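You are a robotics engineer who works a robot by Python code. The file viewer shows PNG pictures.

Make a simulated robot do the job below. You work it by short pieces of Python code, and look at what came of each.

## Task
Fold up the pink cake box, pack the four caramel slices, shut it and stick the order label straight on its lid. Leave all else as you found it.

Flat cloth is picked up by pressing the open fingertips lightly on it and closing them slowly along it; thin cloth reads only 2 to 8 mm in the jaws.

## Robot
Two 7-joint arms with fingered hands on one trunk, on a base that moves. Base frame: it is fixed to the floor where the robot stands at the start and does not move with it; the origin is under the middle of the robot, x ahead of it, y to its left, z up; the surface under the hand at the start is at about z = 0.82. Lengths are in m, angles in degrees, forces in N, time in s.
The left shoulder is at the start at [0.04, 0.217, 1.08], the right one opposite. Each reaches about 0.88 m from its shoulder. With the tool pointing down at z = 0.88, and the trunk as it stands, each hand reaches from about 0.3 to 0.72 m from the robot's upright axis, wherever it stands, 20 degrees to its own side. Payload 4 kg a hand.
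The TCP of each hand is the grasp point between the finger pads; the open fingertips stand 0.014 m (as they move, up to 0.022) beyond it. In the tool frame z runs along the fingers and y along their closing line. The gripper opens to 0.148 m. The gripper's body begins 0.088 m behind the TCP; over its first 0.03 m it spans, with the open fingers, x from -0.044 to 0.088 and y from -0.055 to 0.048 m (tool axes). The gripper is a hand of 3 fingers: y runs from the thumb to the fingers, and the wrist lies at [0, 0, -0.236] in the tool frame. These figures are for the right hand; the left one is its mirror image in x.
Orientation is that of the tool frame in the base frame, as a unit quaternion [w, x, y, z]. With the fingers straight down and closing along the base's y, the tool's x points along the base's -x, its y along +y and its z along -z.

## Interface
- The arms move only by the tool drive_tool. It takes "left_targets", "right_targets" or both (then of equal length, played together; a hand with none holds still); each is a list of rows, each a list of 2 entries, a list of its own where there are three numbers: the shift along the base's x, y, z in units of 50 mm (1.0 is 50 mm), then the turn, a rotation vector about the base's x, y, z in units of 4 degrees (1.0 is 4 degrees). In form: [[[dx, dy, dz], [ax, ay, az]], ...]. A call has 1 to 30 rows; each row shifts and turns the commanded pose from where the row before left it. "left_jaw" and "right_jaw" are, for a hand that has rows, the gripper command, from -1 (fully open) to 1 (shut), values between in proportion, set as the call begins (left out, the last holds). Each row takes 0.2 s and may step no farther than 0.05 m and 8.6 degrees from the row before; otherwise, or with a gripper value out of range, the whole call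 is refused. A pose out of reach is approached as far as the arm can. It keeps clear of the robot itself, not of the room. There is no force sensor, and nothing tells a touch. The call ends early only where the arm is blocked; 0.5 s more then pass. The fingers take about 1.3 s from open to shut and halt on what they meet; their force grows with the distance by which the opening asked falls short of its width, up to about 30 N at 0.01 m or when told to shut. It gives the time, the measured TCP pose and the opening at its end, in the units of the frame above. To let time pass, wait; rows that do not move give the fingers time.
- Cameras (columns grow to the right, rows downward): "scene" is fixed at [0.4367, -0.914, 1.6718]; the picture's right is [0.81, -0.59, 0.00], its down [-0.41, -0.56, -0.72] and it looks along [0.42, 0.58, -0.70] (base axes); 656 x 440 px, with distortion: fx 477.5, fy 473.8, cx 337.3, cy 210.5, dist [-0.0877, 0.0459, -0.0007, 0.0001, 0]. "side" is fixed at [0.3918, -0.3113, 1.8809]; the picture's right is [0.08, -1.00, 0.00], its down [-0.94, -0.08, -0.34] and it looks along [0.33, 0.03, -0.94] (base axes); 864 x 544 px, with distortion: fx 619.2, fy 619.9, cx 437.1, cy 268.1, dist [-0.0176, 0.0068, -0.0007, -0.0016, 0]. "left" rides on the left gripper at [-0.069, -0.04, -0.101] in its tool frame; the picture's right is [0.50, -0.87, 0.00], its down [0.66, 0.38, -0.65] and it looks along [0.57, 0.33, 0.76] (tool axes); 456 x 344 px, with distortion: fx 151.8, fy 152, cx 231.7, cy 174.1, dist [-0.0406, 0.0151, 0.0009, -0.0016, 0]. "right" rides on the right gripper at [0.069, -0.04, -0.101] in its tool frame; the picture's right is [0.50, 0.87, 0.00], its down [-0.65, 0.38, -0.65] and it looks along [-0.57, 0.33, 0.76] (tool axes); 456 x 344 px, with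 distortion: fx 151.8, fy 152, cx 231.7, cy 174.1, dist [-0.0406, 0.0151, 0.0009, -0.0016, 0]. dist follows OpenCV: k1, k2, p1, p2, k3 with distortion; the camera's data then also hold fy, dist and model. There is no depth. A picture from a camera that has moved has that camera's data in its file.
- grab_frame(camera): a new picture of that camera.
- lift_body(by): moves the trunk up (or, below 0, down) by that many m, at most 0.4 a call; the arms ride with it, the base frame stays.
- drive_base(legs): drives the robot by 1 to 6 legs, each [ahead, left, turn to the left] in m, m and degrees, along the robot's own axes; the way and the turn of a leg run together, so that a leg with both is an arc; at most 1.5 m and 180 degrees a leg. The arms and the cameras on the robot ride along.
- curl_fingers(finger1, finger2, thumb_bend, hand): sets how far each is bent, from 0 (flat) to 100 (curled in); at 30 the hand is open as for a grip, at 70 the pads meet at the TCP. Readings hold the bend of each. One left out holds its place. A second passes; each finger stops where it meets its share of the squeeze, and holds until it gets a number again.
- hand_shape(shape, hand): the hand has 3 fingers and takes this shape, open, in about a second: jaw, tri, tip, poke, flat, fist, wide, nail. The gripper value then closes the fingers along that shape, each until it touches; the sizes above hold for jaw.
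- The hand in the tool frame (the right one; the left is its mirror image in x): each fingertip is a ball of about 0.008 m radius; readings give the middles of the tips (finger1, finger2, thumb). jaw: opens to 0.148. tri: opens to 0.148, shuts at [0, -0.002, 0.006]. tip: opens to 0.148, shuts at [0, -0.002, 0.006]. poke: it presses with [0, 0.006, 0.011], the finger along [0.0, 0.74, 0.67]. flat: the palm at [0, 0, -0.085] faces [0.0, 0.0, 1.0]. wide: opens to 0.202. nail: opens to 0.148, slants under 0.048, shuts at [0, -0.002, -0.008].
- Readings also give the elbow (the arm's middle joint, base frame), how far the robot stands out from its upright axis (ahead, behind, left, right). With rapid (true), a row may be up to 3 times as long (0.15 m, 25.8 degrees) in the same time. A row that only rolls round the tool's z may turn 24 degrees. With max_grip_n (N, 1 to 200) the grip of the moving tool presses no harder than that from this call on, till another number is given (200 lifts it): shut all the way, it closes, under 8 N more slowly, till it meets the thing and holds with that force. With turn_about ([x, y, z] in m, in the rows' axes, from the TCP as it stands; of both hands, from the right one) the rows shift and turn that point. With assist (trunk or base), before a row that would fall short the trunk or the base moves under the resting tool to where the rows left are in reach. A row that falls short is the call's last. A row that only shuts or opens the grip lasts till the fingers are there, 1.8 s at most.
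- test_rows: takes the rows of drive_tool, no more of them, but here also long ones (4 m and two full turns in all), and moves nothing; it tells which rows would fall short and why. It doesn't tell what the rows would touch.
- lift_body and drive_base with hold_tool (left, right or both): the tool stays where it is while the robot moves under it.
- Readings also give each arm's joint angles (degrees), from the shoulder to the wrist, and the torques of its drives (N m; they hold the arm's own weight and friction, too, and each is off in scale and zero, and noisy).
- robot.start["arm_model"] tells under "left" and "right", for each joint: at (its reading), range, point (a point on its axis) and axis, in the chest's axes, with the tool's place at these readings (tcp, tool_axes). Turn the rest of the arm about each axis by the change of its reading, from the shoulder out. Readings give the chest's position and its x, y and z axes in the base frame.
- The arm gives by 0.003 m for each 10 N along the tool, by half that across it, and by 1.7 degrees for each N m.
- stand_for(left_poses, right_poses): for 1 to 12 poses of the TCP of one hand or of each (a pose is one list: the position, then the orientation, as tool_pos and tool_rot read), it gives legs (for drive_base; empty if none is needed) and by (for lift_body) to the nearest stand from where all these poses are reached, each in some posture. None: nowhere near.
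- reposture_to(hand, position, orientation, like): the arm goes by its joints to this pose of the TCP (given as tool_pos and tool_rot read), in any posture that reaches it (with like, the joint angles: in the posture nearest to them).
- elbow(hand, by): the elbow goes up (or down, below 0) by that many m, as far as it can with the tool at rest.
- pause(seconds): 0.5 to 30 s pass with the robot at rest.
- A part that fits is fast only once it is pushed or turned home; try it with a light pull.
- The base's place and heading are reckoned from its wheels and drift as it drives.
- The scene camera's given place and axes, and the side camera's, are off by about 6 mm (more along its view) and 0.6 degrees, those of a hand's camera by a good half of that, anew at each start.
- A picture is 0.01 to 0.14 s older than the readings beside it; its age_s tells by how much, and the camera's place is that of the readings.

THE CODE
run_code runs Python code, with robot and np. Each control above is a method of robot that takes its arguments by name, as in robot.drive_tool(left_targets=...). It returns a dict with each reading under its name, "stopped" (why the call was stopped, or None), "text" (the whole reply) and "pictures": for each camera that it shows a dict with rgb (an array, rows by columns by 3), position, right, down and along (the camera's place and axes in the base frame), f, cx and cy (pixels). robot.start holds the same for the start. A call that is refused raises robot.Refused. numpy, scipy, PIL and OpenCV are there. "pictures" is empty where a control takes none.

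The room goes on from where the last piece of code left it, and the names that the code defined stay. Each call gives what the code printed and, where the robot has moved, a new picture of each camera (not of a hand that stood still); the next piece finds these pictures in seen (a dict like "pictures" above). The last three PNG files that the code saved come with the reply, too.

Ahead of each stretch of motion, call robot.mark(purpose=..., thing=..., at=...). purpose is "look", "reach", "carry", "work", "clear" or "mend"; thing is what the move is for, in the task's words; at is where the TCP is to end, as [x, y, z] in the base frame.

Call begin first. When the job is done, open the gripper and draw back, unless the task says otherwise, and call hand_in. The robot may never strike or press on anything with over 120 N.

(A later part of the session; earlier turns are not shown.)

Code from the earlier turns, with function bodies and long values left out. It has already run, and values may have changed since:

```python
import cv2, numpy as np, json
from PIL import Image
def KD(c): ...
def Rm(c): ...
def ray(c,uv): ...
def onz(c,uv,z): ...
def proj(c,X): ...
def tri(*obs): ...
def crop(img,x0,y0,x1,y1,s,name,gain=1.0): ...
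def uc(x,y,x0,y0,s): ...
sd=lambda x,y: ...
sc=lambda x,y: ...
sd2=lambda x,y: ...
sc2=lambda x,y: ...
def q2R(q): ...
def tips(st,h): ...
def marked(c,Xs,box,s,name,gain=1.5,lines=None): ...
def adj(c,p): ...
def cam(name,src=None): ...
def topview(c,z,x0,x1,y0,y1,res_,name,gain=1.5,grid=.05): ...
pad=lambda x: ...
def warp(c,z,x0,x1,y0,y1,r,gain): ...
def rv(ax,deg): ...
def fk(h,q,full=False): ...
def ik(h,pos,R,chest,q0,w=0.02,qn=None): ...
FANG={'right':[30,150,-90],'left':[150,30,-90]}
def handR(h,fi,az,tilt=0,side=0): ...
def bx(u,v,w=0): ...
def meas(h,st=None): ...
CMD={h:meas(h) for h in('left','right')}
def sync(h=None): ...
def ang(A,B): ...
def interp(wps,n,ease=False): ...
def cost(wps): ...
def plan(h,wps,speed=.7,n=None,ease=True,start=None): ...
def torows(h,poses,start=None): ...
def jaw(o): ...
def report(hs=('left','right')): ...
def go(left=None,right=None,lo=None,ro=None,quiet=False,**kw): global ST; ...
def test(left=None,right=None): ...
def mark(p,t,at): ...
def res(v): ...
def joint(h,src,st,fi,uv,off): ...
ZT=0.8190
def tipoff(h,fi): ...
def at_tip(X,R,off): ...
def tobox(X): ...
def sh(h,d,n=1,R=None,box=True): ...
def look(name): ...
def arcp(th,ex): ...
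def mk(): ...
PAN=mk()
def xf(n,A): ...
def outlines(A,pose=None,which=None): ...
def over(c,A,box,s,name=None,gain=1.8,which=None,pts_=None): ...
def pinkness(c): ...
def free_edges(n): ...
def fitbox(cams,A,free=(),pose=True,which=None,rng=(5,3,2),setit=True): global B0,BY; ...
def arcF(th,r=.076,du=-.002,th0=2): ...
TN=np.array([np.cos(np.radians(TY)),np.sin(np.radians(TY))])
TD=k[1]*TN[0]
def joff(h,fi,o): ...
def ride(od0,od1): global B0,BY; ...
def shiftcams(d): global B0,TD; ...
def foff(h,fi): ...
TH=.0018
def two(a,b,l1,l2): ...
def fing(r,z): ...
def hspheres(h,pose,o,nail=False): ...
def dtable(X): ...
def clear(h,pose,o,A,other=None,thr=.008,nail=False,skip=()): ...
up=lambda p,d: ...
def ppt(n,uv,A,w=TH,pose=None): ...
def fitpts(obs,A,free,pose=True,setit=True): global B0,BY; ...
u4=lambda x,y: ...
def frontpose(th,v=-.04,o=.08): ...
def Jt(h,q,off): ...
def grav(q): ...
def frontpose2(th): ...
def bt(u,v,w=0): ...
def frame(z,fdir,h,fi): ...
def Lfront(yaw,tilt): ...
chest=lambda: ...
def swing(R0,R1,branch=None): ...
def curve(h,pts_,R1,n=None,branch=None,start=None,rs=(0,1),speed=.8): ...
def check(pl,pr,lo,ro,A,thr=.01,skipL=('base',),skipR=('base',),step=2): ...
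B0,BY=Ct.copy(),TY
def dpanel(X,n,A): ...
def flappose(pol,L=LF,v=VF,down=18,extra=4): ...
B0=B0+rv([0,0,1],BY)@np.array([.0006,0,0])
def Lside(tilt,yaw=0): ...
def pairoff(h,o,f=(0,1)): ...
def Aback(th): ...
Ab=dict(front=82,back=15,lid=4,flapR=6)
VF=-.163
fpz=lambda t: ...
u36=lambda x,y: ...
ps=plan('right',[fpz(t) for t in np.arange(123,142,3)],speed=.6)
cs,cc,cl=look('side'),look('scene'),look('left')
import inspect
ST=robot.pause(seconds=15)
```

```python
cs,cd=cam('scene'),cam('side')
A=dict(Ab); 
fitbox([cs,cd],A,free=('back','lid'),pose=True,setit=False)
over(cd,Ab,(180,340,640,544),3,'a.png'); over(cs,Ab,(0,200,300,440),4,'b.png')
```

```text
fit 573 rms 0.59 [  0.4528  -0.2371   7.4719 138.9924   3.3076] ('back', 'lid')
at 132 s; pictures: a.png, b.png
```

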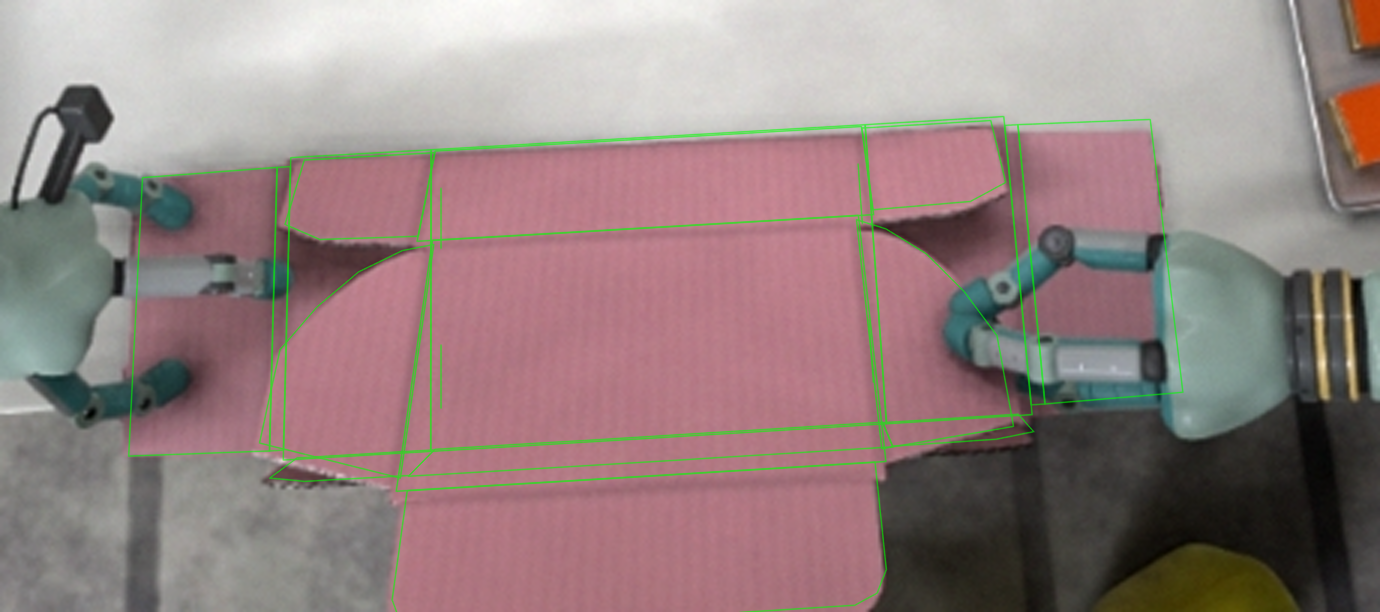

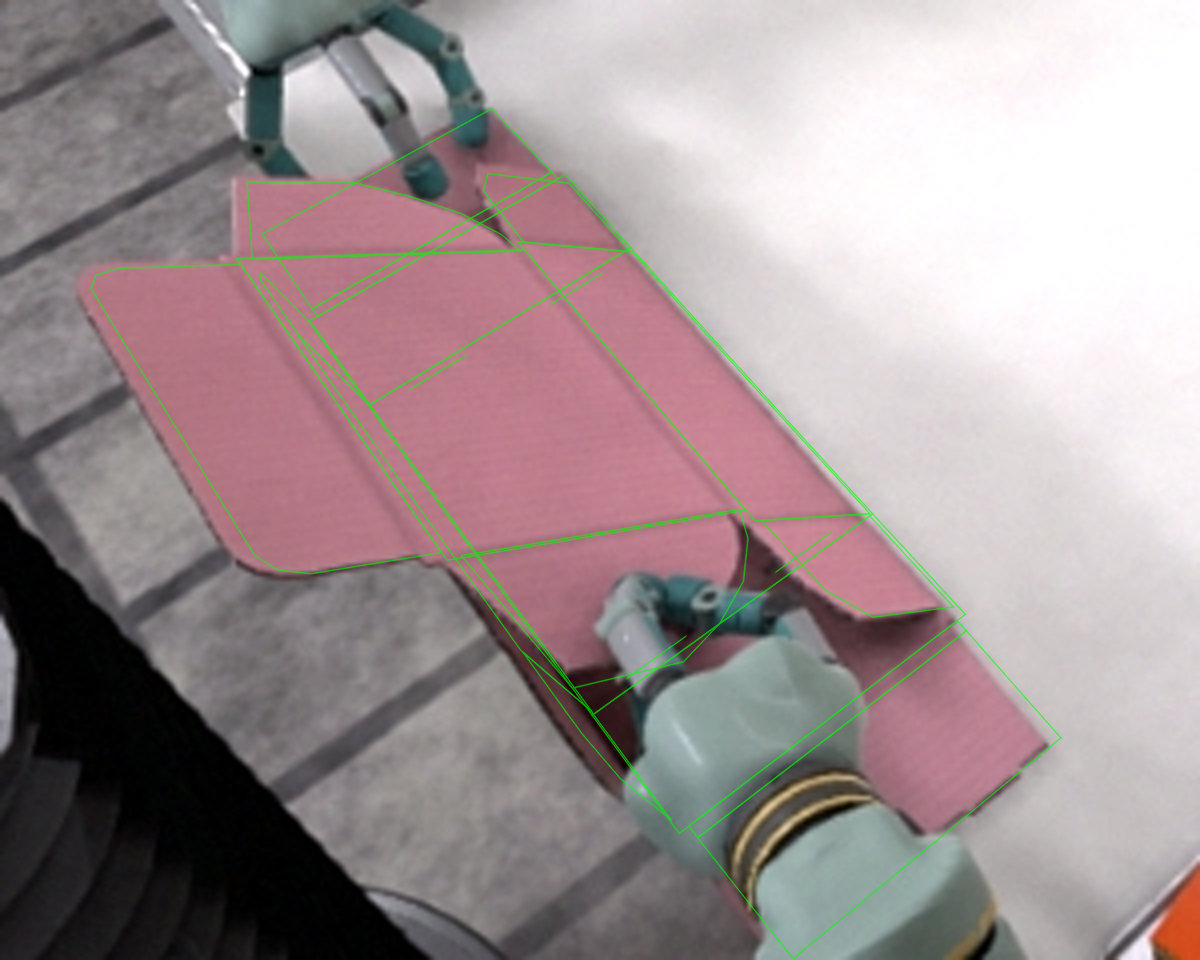

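```python
fitbox([cs,cd],Ab,free=('back','lid'),pose=True)
p,R=meas('right'); q=tobox(p+R@[0,0,.006]); print('pinch',q,'L',np.hypot(q[0]-.08,q[2]-.001),'pol',np.degrees(np.arctan2(q[2]-.001,q[0]-.08)))
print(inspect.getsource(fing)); print(fing(.008),fing(.048),fing(.082)); print(FANG)
for t in (141,139,120,100,90): 
    ps=fpz(t); print(t,ps[0].round(4),ang(ps[1],CMD['right'][1]))
print(CMD['right'][0])
print('table edge u at v:',[(v,round(float((TD-TN[:2]@bx(0,v,0)[:2])/(TN[:2]@rv([0,0,1],BY)[:2,0])),4)) for v in (-.28,-.12,0,.12,.28)])
```

```text
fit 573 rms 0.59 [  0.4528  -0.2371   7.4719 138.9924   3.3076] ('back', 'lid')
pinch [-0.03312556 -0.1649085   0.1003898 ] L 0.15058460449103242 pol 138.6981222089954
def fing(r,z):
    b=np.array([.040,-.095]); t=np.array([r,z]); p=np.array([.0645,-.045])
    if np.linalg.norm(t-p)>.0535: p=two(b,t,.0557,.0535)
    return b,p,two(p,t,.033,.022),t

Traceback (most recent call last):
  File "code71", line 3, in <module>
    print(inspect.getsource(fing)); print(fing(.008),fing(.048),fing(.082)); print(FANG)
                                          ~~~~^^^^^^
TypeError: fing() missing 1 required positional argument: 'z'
at 132 s; pictures: none, as the robot has not moved
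```

```python
print(np.round(fing(.008,.006),4),np.round(fing(.048,.006),4),np.round(fing(.082,.006),4)); print(FANG)
for t in (141,139,120,100,90): 
    ps=fpz(t); print(t,ps[0].round(4),ang(ps[1],CMD['right'][1]))
print(CMD['right'][0])
print('table edge u at v:',[(v,round(float((TD-TN[:2]@bx(0,v,0)[:2])/(TN[:2]@rv([0,0,1],BY)[:2,0])),4)) for v in (-.28,-.12,0,.12,.28)])
```

```text
[[ 0.04   -0.095 ]
 [ 0.0363 -0.0394]
 [ 0.0244 -0.0086]
 [ 0.008   0.006 ]] [[ 0.04   -0.095 ]
 [ 0.0644 -0.0449]
 [ 0.0604 -0.0122]
 [ 0.048   0.006 ]] [[ 0.04   -0.095 ]
 [ 0.0616 -0.0437]
 [ 0.0794 -0.0158]
 [ 0.082   0.006 ]]
{'right': [30, 150, -90], 'left': [150, 30, -90]}
141 [ 0.439  -0.409   0.9193] 0.6236589259756654
139 [ 0.4424 -0.4086  0.9233] 2.2404362990307614
120 [ 0.4812 -0.4035  0.9542] 20.55606226624029
100 [ 0.5305 -0.397   0.9712] 39.548543613191
90 [ 0.5565 -0.3936  0.973 ] 49.04329976435038
[ 0.44425035 -0.41156041  0.91927739]
table edge u at v: [(-0.28, -0.0289), (-0.12, -0.0338), (0, -0.0374), (0.12, -0.041), (0.28, -0.0459)]
at 132 s; pictures: none, as the robot has not moved
```

```python
ps=plan('right',[fpz(t) for t in (130,120,110,100,90)],speed=.75)
mark('work','pink cake box back wall',ps[-1][0])
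go(None,ps)
```

```text
right pos [ 0.5556 -0.3949  0.9753] err [-0.9 -1.3  2.3] ang 0.2 open 0.0015 bend [69.0, 71.0, 70.0] q [64.0, 49.5, -47.9, 75.1, -73.2, 93.3, 49.6] 
   tips [[0.0094, 0.0066, 0.0065], [-0.0066, 0.0017, 0.0053], [-0.0004, -0.0081, 0.0064]] tq [12.63, 3.41, 3.92, 3.2, 0.73, 0.02, 0.09]
at 134 s; pictures: scene, right, side
```

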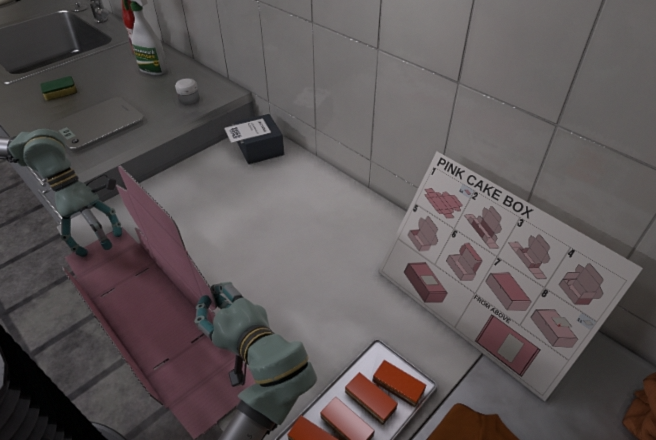

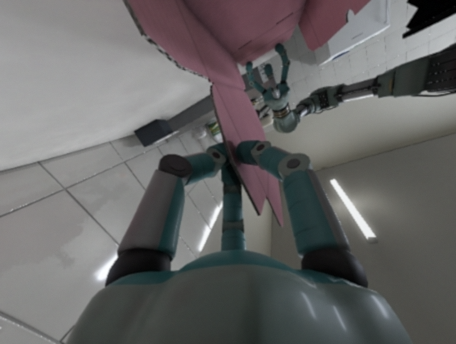

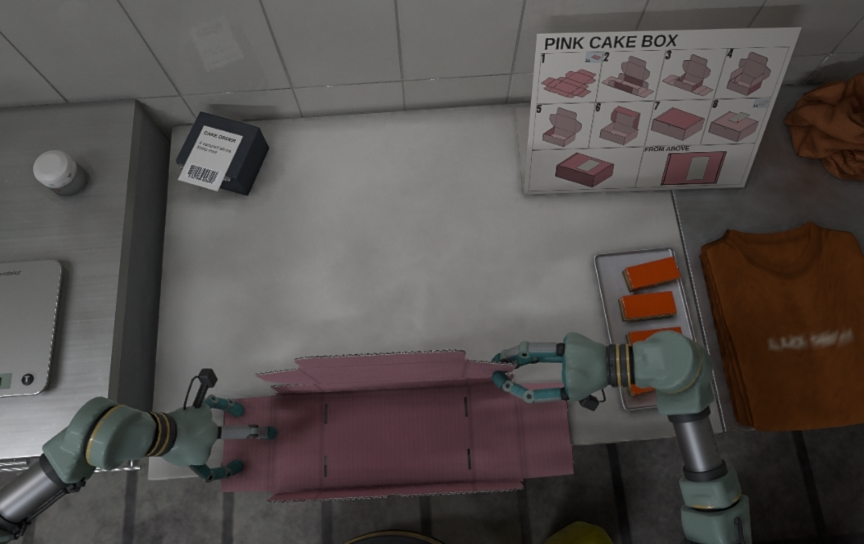

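```python
p,R=CMD['right']
ps=[(p,R),(p,R)]+interp([(p,R),(p-.055*R[:,2]+rv([0,0,1],BY)@np.array([.005,0,-.02]),R)],3)
mark('clear','pink cake box lid flap',ps[-1][0])
go(None,ps,ro=.045)
```

```text
right pos [ 0.5647 -0.4446  0.9717] err [1.  0.6 1.7] ang 0.2 open 0.043 bend [58.0, 58.0, 58.0] q [66.5, 51.1, -50.1, 65.5, -74.3, 103.0, 38.8] 
   tips [[0.0259, 0.015, 0.0059], [-0.0269, 0.0152, 0.0058], [-0.0001, -0.03, 0.0058]] tq [12.85, 3.55, 3.62, 2.62, 0.76, 0.09, 0.04]
at 137 s; pictures: scene, right, side
```

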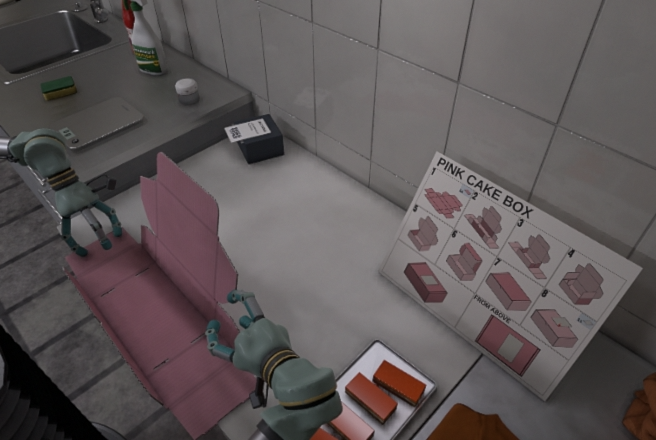

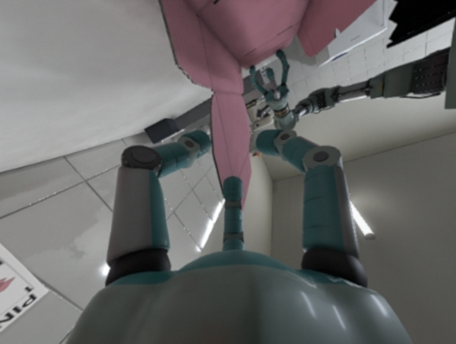

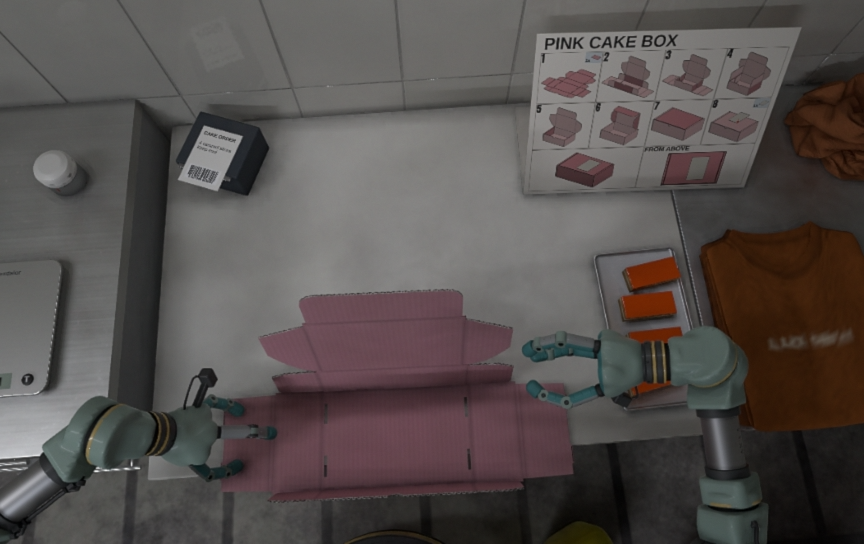

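```python
cs,cd=look('scene'),look('side')
Ab.update(back=86,lid=1,flapR=3,front=81)
fitbox([cs,cd],Ab,free=('back','lid','flapR'),pose=True)
over(cd,Ab,(200,320,640,544),3,'a.png'); over(cs,Ab,(30,140,300,440),4,'b.png')
```

```text
fit 436 rms 0.89 [ 0.4544 -0.2382  7.5305 80.1315  8.6716 24.8991] ('back', 'lid', 'flapR')
at 137 s; pictures: a.png, b.png
```

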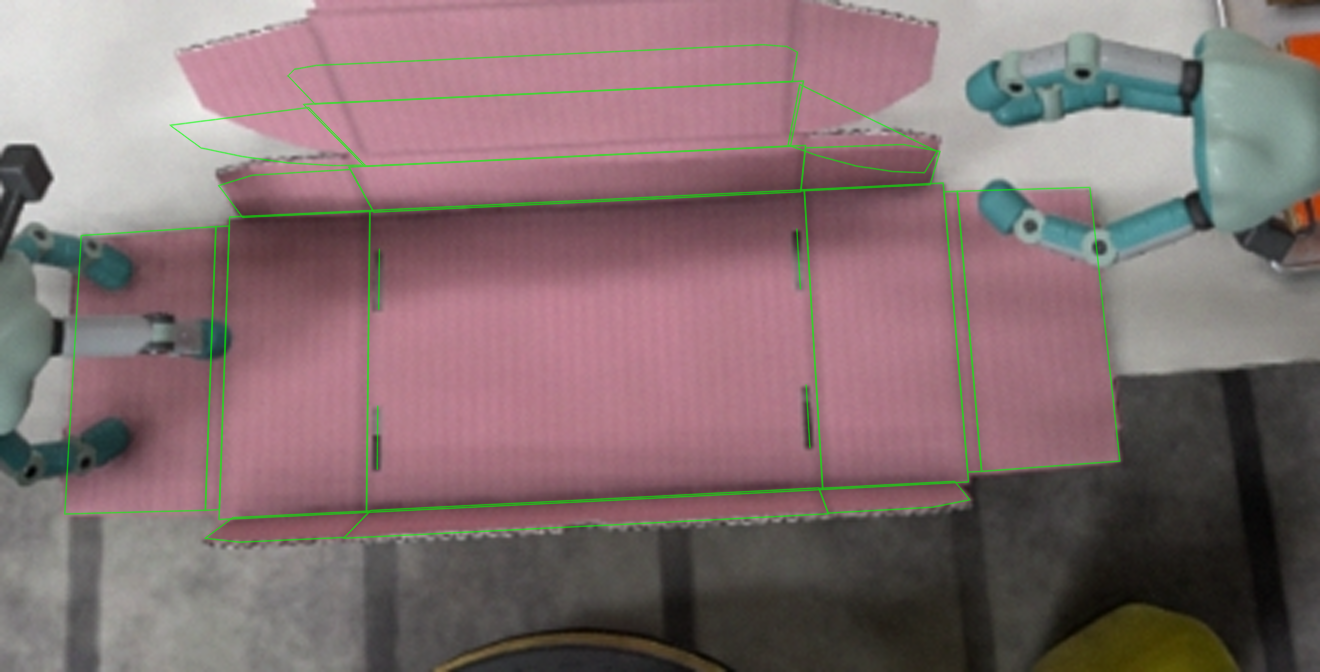

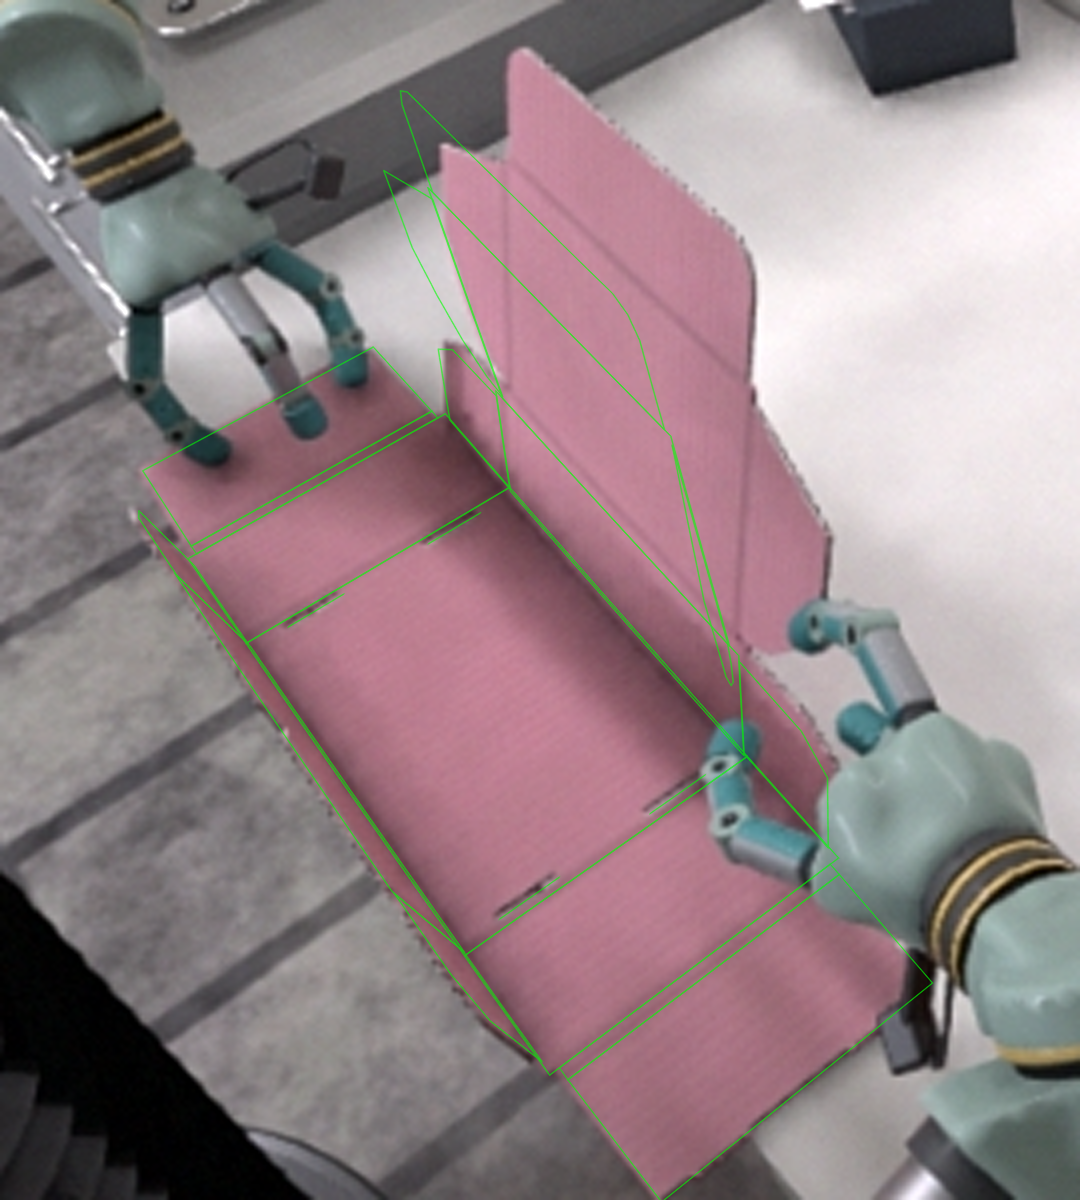

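```python
Ab.update(back=75,lid=0,flapR=0,front=78)
fitbox([cs,cd],Ab,free=('back','lid','flapR','tuck'),pose=True,rng=(8,5,3,2))
A=dict(Ab)
a=over(cd,Ab,(200,270,640,544),3); A['front']=74; b=over(cd,A,(200,470,640,520),3)
Image.fromarray(np.vstack([a,b])).save('a.png'); over(cs,Ab,(30,140,300,440),4,'b.png')
```

```text
fit 661 rms 0.86 [ 4.58500e-01 -2.37700e-01  7.73500e+00  7.97539e+01 -4.92820e+00
  4.89680e+00 -2.40000e-02] ('back', 'lid', 'flapR', 'tuck')
at 137 s; pictures: a.png, b.png
```

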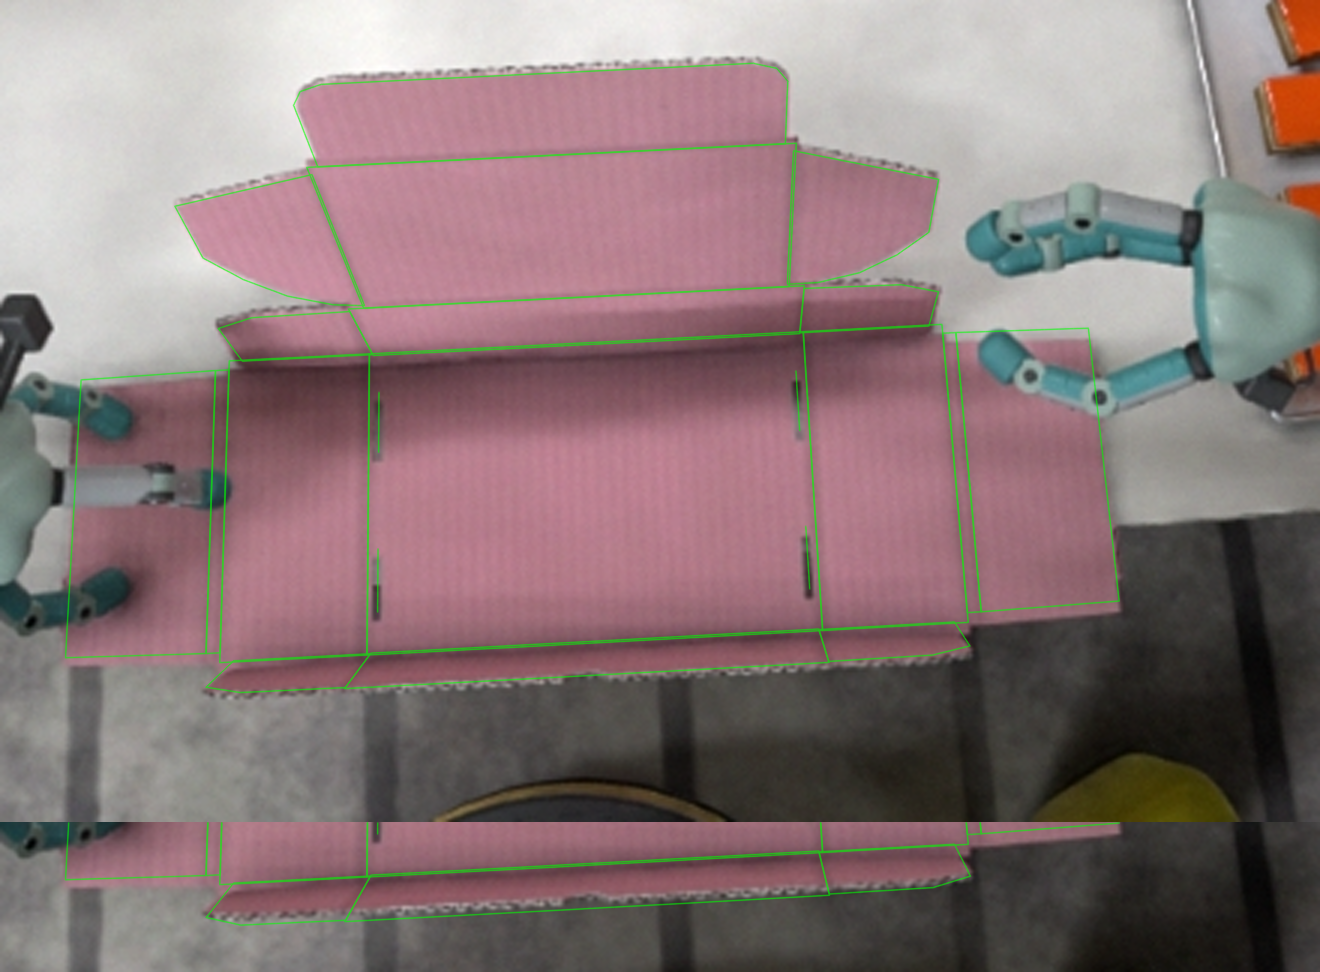

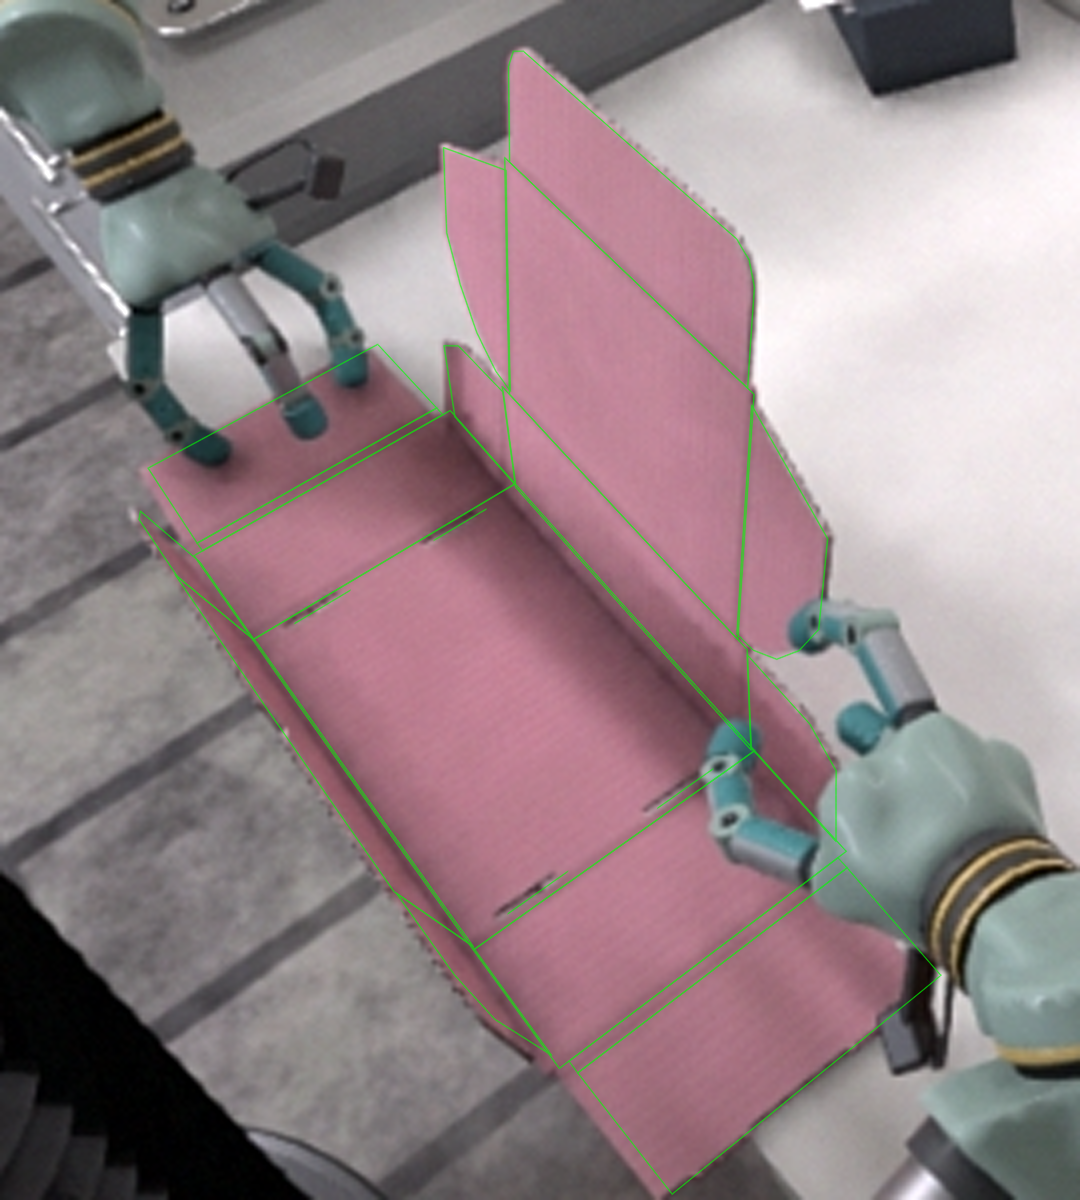

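```python
B0=np.array([.4535,-.2378,ZT]);BY=7.5
fitbox([cs,cd],Ab,free=(),pose=True,which=['sideL','sideR','inL','inR','stripL','stripR'])
Ab.update(back=76,lid=-2)
fitbox([cs,cd],Ab,free=('back','lid','flapR','tuck'),pose=False,rng=(5,3,2),which=['back','lid','tuck','flapL','flapR','earBL','earBR'])
a=over(cd,Ab,(200,270,640,544),3,'a.png');  over(cs,Ab,(30,140,300,440),4,'b.png')
```

```text
fit 143 rms 0.55 [ 0.4525 -0.2381  7.4444] ()
fit 377 rms 0.65 [ 0.4525 -0.2381  7.4444 74.785   0.3837  3.6157 -1.1423] ('back', 'lid', 'flapR', 'tuck')
at 137 s; pictures: a.png, b.png
```

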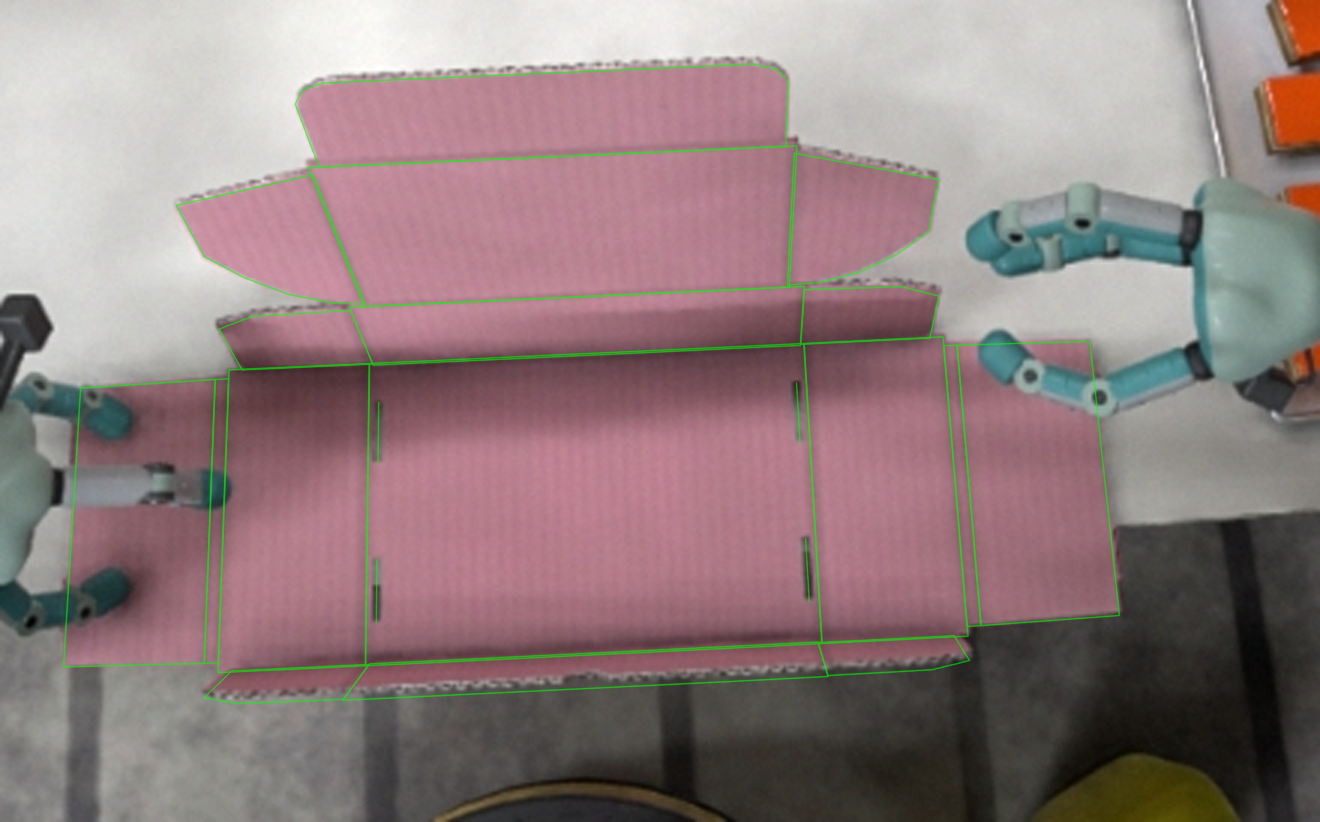

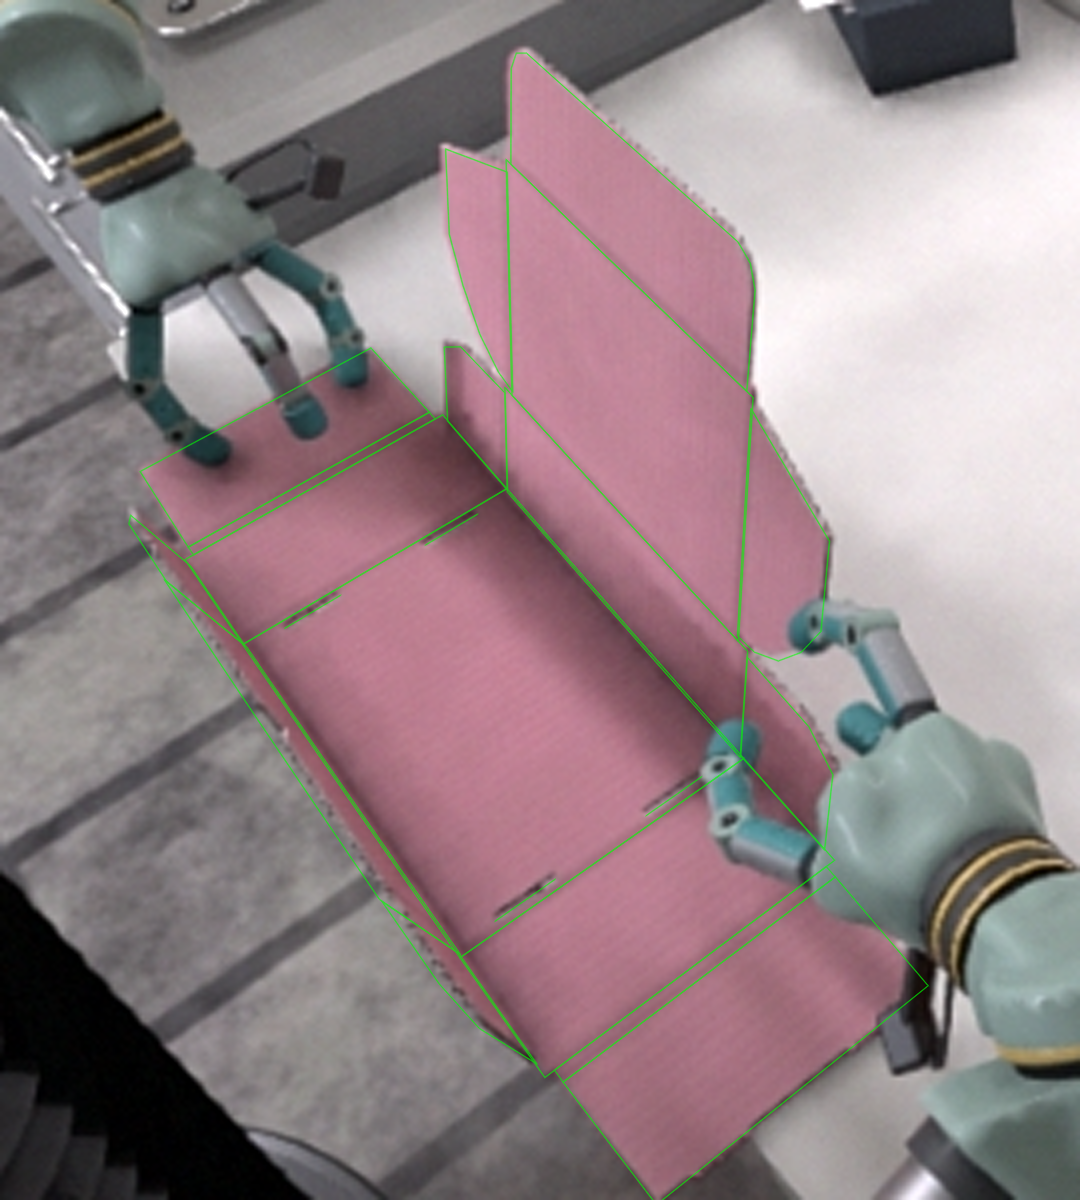

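```python
Ab.update(front=81,flapR=3,tuck=0,lid=0.4)
def bR(): return rv([0,0,1],BY)
def zdir(az,pitch): return bR()@np.array([np.cos(np.radians(az))*np.cos(np.radians(pitch)),np.sin(np.radians(az))*np.cos(np.radians(pitch)),-np.sin(np.radians(pitch))])
def stick(h,az,pitch,fi=0,roll=0):
    """hand points toward box azimuth az, pitched down; finger fi lowest/rearmost"""
    z=zdir(az,pitch); R=frame(z,zdir(az,pitch+90),h,fi); return rv(z,roll)@R if roll else R
def pnorm(n,A):
    P=ppt(n,[[0,0]],A,0); return (ppt(n,[[0,0]],A,1)-P)
def touch(h,R,n,uv,A,o=0,side=-1,gap=0):
    """TCP pose with the hand just touching panel n from its outer (side=-1) face near uv"""
    X=ppt(n,[uv],A,TH/2); N=side*pnorm(n,A); lo,hi=0,.08
    for _ in range(14):
        d=(lo+hi)/2; S,r,l=hspheres(h,(X+d*N-R@[0,0,.006],R),o)
        if (dpanel(S,n,A)-r).min()<gap: lo=d
        else: hi=d
    return (X+d*N-R@[0,0,.006],R)
def ikp(h,ps,q=None,step=1):
    q=np.array(ST[h+'_joint angles'] if q is None else q,float); out=[]
    for p,R in ps: q,e=ik(h,p,R,chest(),q); out.append((q.round(0),round(e,4)))
    return out
for yaw in (60,90,120,150,180):
    Lh=(bx(.012,.045,.016),Lside(0,yaw))
    ps=plan('left',[Lh],n=12)
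    print(yaw,ikp('left',ps)[-1],clear('left',Lh,.08,dict(Ab,back=90,front=90),skip=('base',),thr=.015),[tobox(Lh[0]+Lh[1]@joff('left',i,.08))[:2].round(3).tolist() for i in range(3)])
```

```text
60 (array([  91.,   13.,  -93.,   93., -122.,  105.,   20.]), np.float64(0.0)) back:f2p 1,f2m 3,f2d 10 | lid:f2p 7,wrist 8,cam -10 | tuck:wrist 6 | flapL:cam 5 | table:f0d 2,f1d 2,f2d 2 [[0.012, 0.093], [-0.03, 0.021], [0.054, 0.021]]
90 (array([  88.,   13.,  -90.,   93., -127.,  110.,   48.]), np.float64(0.0)) back:f2p -8,f2m -5,f2d 3 | lid:f2p -0,wrist 8,cam 6 | tuck:wrist 6 | flapL:cam 5 | table:f0d 2,f1d 2,f2d 2 [[-0.012, 0.087], [-0.012, 0.003], [0.06, 0.045]]
120 (array([  85.,   13.,  -85.,   93., -132.,  115.,   75.]), np.float64(0.0)) back:f2p 1,f2m 3,f2d 10 | lid:f2p 7,wrist 8 | tuck:wrist 6 | table:f0d 2,f1d 2,f2d 2 [[-0.03, 0.069], [0.012, -0.003], [0.054, 0.069]]
150 (array([  82.,   12.,  -81.,   93., -139.,  121.,  101.]), np.float64(0.0)) lid:wrist 8 | tuck:wrist 6 | table:f0d 2,f1d 2,f2d 2 [[-0.036, 0.045], [0.036, 0.003], [0.036, 0.087]]
180 (array([  78.,   12.,  -75.,   93., -147.,  129.,  125.]), np.float64(0.0)) back:f1p 1,f1m 3,f1d 10 | lid:f1p 7,wrist 8 | tuck:wrist 6 | table:f0d 2,f1d 2,f2d 2 [[-0.03, 0.021], [0.054, 0.021], [0.012, 0.093]]
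at 137 s; pictures: none, as the robot has not moved
```

```python
def earpose(h,n,t,wall,az,pitch,s=56,hh=30,gap=0):
    A=dict(Ab); A[n]=t; A['back' if n[3]=='B' else 'front']=wall
    su=1 if n[3]=='B' else -1; sv=1 if n[4]=='L' else -1
    R=stick(h,az,pitch,2); return touch(h,R,n,(su*(80+hh),sv*(120+s)),A,gap=gap),A
tab=[(0,75,105,40,56,32),(10,85,105,40,56,32),(30,88,103,40,56,32),(50,86,100,42,56,32),(70,82,95,44,56,32),(90,76,88,46,54,30),(110,72,80,48,52,27),(130,69,70,50,52,25),(148,67,62,52,52,24)]
Lh=(bx(.008,.055,.016),Lside(0,120))
EP=[]
for t,wl,az,pi,s,hh in tab:
    ps,A=earpose('right','earBR',t,wl,az,pi,s,hh); EP.append(ps)
    print(t,tobox(ps[0]).round(3),clear('right',ps,0,A,(Lh,.07),thr=.012))
print(ikp('right',EP))
pre=up(EP[0],[.014,-.012,.004])
pr=curve('right',[bx(.115,-.225,.085),pre[0]],pre[1])
pl=curve('left',[CMD['left'][0]+[0,0,.045],bx(.008,.15,.075),bx(.008,.07,.055),bx(.008,.055,.026)],Lh[1],rs=(.12,.95))
print(len(pr),len(pl)); check(pl,pr,.07,.0,Ab,thr=.015,step=1)
print(ikp('left',pl)[::3])
```

```text
0 [ 0.127 -0.18   0.026] earBR:f0p 6,f0m 0,f0d 11 | table:f2m 3,f2d 5
10 [ 0.104 -0.185  0.035] earBR:f0m 0,f0d 5
30 [ 0.075 -0.185  0.037] earBR:f0m -0,f0d 3
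50 [ 0.052 -0.174  0.039] earBR:f0m -0,f0d 1,f1d 10
70 [ 0.037 -0.156  0.043] earBR:f0m 1,f0d 0,f1m 10,f1d 4,f2d 10
90 [ 0.035 -0.136  0.047] earBR:f0m 4,f0d 0,f1m 5,f1d 0,f2d 9
110 [ 0.037 -0.118  0.048] earBR:f0m 10,f0d 2,f1m 2,f1d 0,f2d 9
130 [ 0.042 -0.101  0.046] earBR:f0d 4,f1m 2,f1d -0,f2d 9
148 [ 0.051 -0.087  0.043] earBR:f0d 6,f1m 1,f1d 0,f2d 8
[(array([  81.,   21.,  -82.,   12., -100.,  133.,   18.]), np.float64(0.0021)), (array([ 78.,  33., -75.,  39., -96., 122.,  38.]), np.float64(0.0001)), (array([ 73.,  41., -68.,  57., -94., 114.,  52.]), np.float64(0.0)), (array([ 69.,  46., -64.,  72., -93., 106.,  67.]), np.float64(0.0)), (array([ 66.,  49., -60.,  84., -94.,  98.,  82.]), np.float64(0.0001)), (array([ 64.,  50., -58.,  93., -97.,  91.,  98.]), np.float64(0.0001)), (array([  63.,   50.,  -57.,  100., -102.,   85.,  115.]), np.float64(0.0002)), (array([  63.,   49.,  -58.,  107., -112.,   81.,  134.]), np.float64(0.0)), (array([  64.,   47.,  -59.,  110., -120.,   81.,  148.]), np.float64(0.0001))]
6 22
0 L[ inL:f0m 6,f0d -5,f1m 6,f1d -5 | table:f0m 8,f0d -3,f1m 8,f1d -3 ] R[  ]
1 L[ inL:f0m 15,f0d 4,f1m 15,f1d 4 | table:f0d 6,f1d 6 ] R[  ]
2 L[ inL:f0d 13,f1d 15 | table:f0d 15 ] R[  ]
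5 L[  ] R[ table:f2m 7,f2d 9 ]
21 L[ table:f0d 12,f1d 12,f2d 12 ] R[ table:f2m 7,f2d 9 ]
[(array([ 80.,  58., -83., 108., -97.,  76., -62.]), np.float64(0.0)), (array([ 84.,  58., -83., 109., -98.,  81., -52.]), np.float64(0.0)), (array([  88.,   54.,  -84.,  110., -102.,   87.,  -29.]), np.float64(0.0)), (array([  91.,   44.,  -85.,  110., -108.,   92.,   -0.]), np.float64(0.0)), (array([  92.,   34.,  -86.,  107., -113.,   97.,   25.]), np.float64(0.0)), (array([  92.,   24.,  -87.,  102., -118.,  102.,   47.]), np.float64(0.0)), (array([  91.,   18.,  -88.,   98., -122.,  107.,   66.]), np.float64(0.0)), (array([  90.,   15.,  -90.,   95., -125.,  110.,   78.]), np.float64(0.0))]
at 137 s; pictures: none, as the robot has not moved
```

```python
tab=[(0,75,92,42,58,33),(10,85,92,42,58,33),(30,90,92,42,57,32),(50,88,90,43,56,31),(70,83,88,45,55,30),(90,77,84,47,54,28),(110,72,78,49,52,26),(130,69,70,51,52,25),(148,67,62,52,52,24)]
EP=[]
for t,wl,az,pi,s,hh in tab:
    ps,A=earpose('right','earBR',t,wl,az,pi,s,hh); EP.append(ps)
    print(t,tobox(ps[0]).round(3),clear('right',ps,0,A,(Lh,.07),thr=.006))
EP[0]=up(EP[0],[0,0,.006])
pre=up(EP[0],[.010,-.002,.002])
pl=curve('left',[CMD['left'][0]+[0,0,.045],bx(.008,.15,.075),bx(.008,.07,.055),bx(.008,.055,.024)],Lh[1],rs=(.1,.97),speed=.9)
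pl+=[(bx(.008,.055,w),Lh[1]) for w in (.014,.006)]
pr=curve('right',[bx(.125,-.222,.09),pre[0]],pre[1],n=len(pl)-2)
check(pl,pr,.07,.0,Ab,thr=.012,step=2); print(ikp('right',[pre]+EP)[::3]); test(pl,pr)
```

```text
0 [ 0.132 -0.182  0.025] earBR:f0p 2,f0m -0 | table:f2m 4,f2d 5
10 [ 0.106 -0.187  0.036] earBR:f0m -0
30 [ 0.075 -0.187  0.037] earBR:f0m -0,f0d 4
50 [ 0.052 -0.177  0.037] earBR:f0m 0,f0d 2
70 [ 0.038 -0.158  0.041] earBR:f0m -0,f0d 0
90 [ 0.033 -0.137  0.045] earBR:f0m 3,f0d 0,f1d 1
110 [ 0.037 -0.118  0.047] earBR:f0d 2,f1m 3,f1d -0
130 [ 0.042 -0.101  0.046] earBR:f0d 4,f1m 1,f1d 0
148 [ 0.051 -0.087  0.043] earBR:f1m 1,f1d 0
0 L[ inL:f0m 7,f0d -3,f1m 7,f1d -3 | table:f0m 9,f0d -1,f1m 9,f1d -1 ] R[  ]
18 L[ table:f0d 10,f1d 10,f2d 10 ] R[ earBR:f0m 11 | table:f2m 12 ]
20 L[ table:f0m 8,f0d -8,f1m 8,f1d -8,f2m 8,f2d -8 ] R[ earBR:f0m 11 | table:f2m 12 ]
[(array([ 77.,  33., -70.,  40., -93., 109.,  55.]), np.float64(0.0001)), (array([ 69.,  47., -64.,  70., -91., 100.,  73.]), np.float64(0.0)), (array([ 65.,  52., -61.,  96., -96.,  85., 105.]), np.float64(0.0)), (array([  67.,   48.,  -63.,  110., -118.,   78.,  149.]), np.float64(0.0001))]
every row is in reach
left fingertips at the last pose, as now bent (base frame): [[0.41, -0.165, 0.819], [0.461, -0.231, 0.819], [0.493, -0.154, 0.819]]
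right fingertips at the last pose, as now bent (base frame): [[0.589, -0.392, 0.86], [0.641, -0.383, 0.86], [0.62, -0.417, 0.827]]
at 137 s; pictures: scene, side
```

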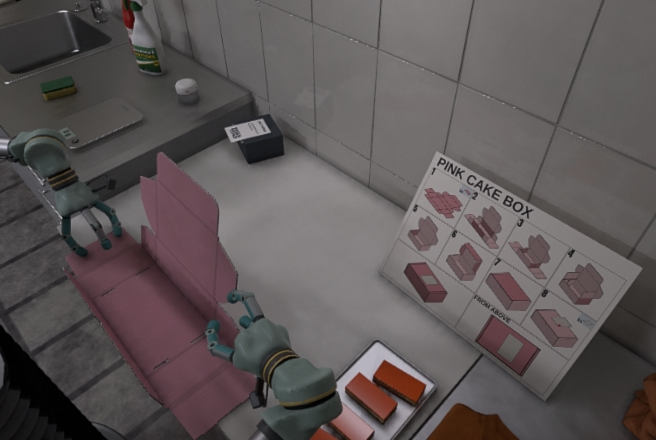

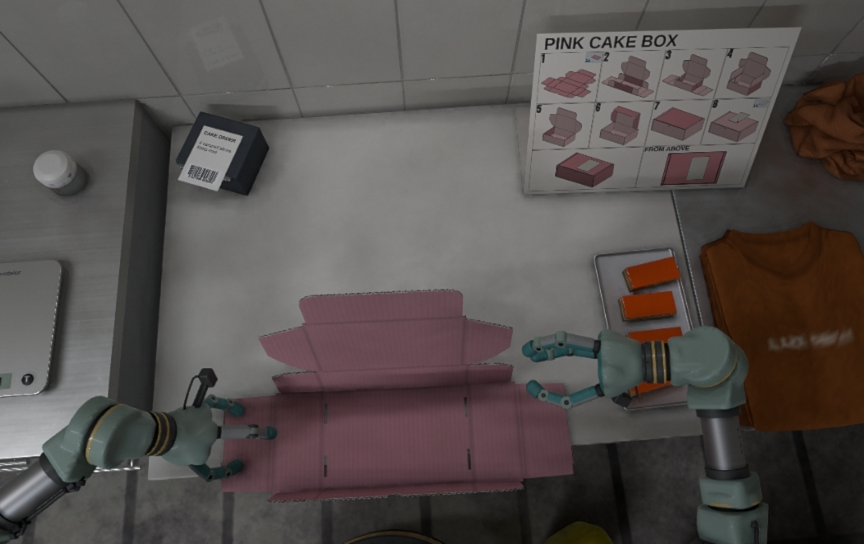

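```python
Lh=(bx(.011,.058,.016),Lside(0,120))
pl=curve('left',[CMD['left'][0]+[0,0,.05],bx(.008,.15,.078),bx(.010,.073,.058),bx(.011,.058,.024)],Lh[1],rs=(.1,.97),speed=.9)
pl+=[(bx(.011,.058,w),Lh[1]) for w in (.014,.006)]
pr=curve('right',[bx(.125,-.222,.09),pre[0]],pre[1],n=len(pl)-2)
check(pl,pr,.08,.0,Ab,thr=.008,step=1)
mark('reach','pink cake box back right ear',pre[0])
go(pl,pr,ro=0)
```

```text
0 L[ inL:f0m 8,f0d -4,f1m 8,f1d -4 | table:f0d -2,f1d -2 ] R[  ]
1 L[ inL:f0d 8 ] R[  ]
19 L[ table:f0d -0,f1d -0,f2d -0 ] R[  ]
20 L[ table:f0d -8,f1d -8,f2d -8 ] R[  ]
left pos [ 0.4579 -0.1806  0.8373] err [ 2.  -1.4 12.3] ang 0.4 open 0.0797 bend [48.0, 49.0, 49.0] q [89.2, 15.2, -90.2, 96.2, -125.7, 108.7, 79.1] 
   tips [[-0.0427, 0.0245, 0.0052], [0.0407, 0.0238, 0.006], [-0.0005, -0.0487, 0.0055]] tq [6.38, -0.18, -1.25, 1.32, -0.2, -0.99, -0.03]
right pos [ 0.6183 -0.4017  0.8542] err [0.9 0.9 2.1] ang 0.4 open 0.0 bend [70.0, 70.0, 70.0] q [75.9, 34.9, -68.2, 44.4, -93.9, 107.6, 57.9] 
   tips [[0.0058, 0.0046, 0.0061], [-0.006, 0.0041, 0.0059], [0.0001, -0.0057, 0.0061]] tq [15.39, 1.69, 2.94, 2.06, 0.65, 0.23, 0.04]
at 143 s; pictures: scene, right, left, side
```

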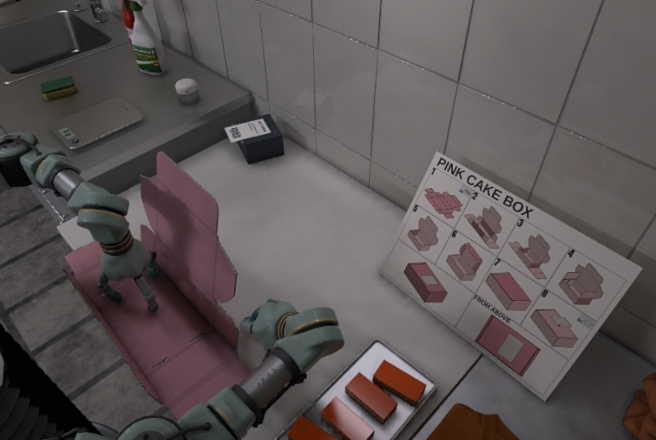

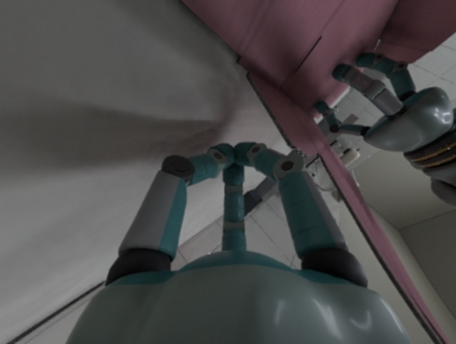

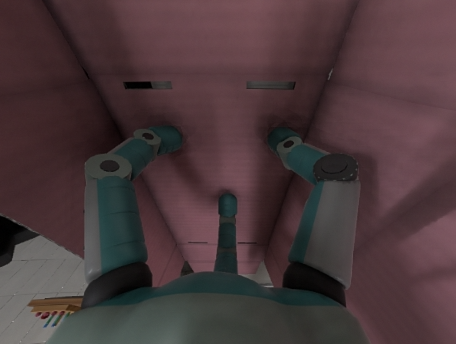

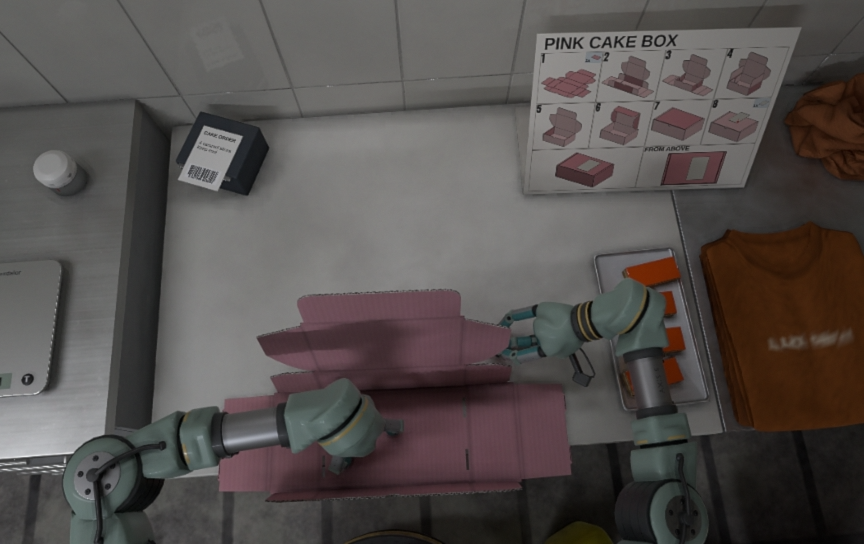

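```python
cs,cd=cam('scene'),cam('side')
FL=['sideL','sideR','inL','inR','stripL','stripR']
fitbox([cs,cd],Ab,free=(),pose=True,which=FL)
fitbox([cs,cd],Ab,free=('back',),pose=False,which=['back','lid','tuck','flapL','flapR','earBL','earBR'])
over(cd,Ab,(200,270,700,544),3,'a.png'); over(cam('left'),Ab,(0,0,456,344),3,'b.png')
```

```text
fit 139 rms 0.81 [ 0.4521 -0.2355  7.3616] ()
fit 391 rms 0.73 [ 0.4521 -0.2355  7.3616 74.4662] ('back',)
at 143 s; pictures: a.png, b.png
```

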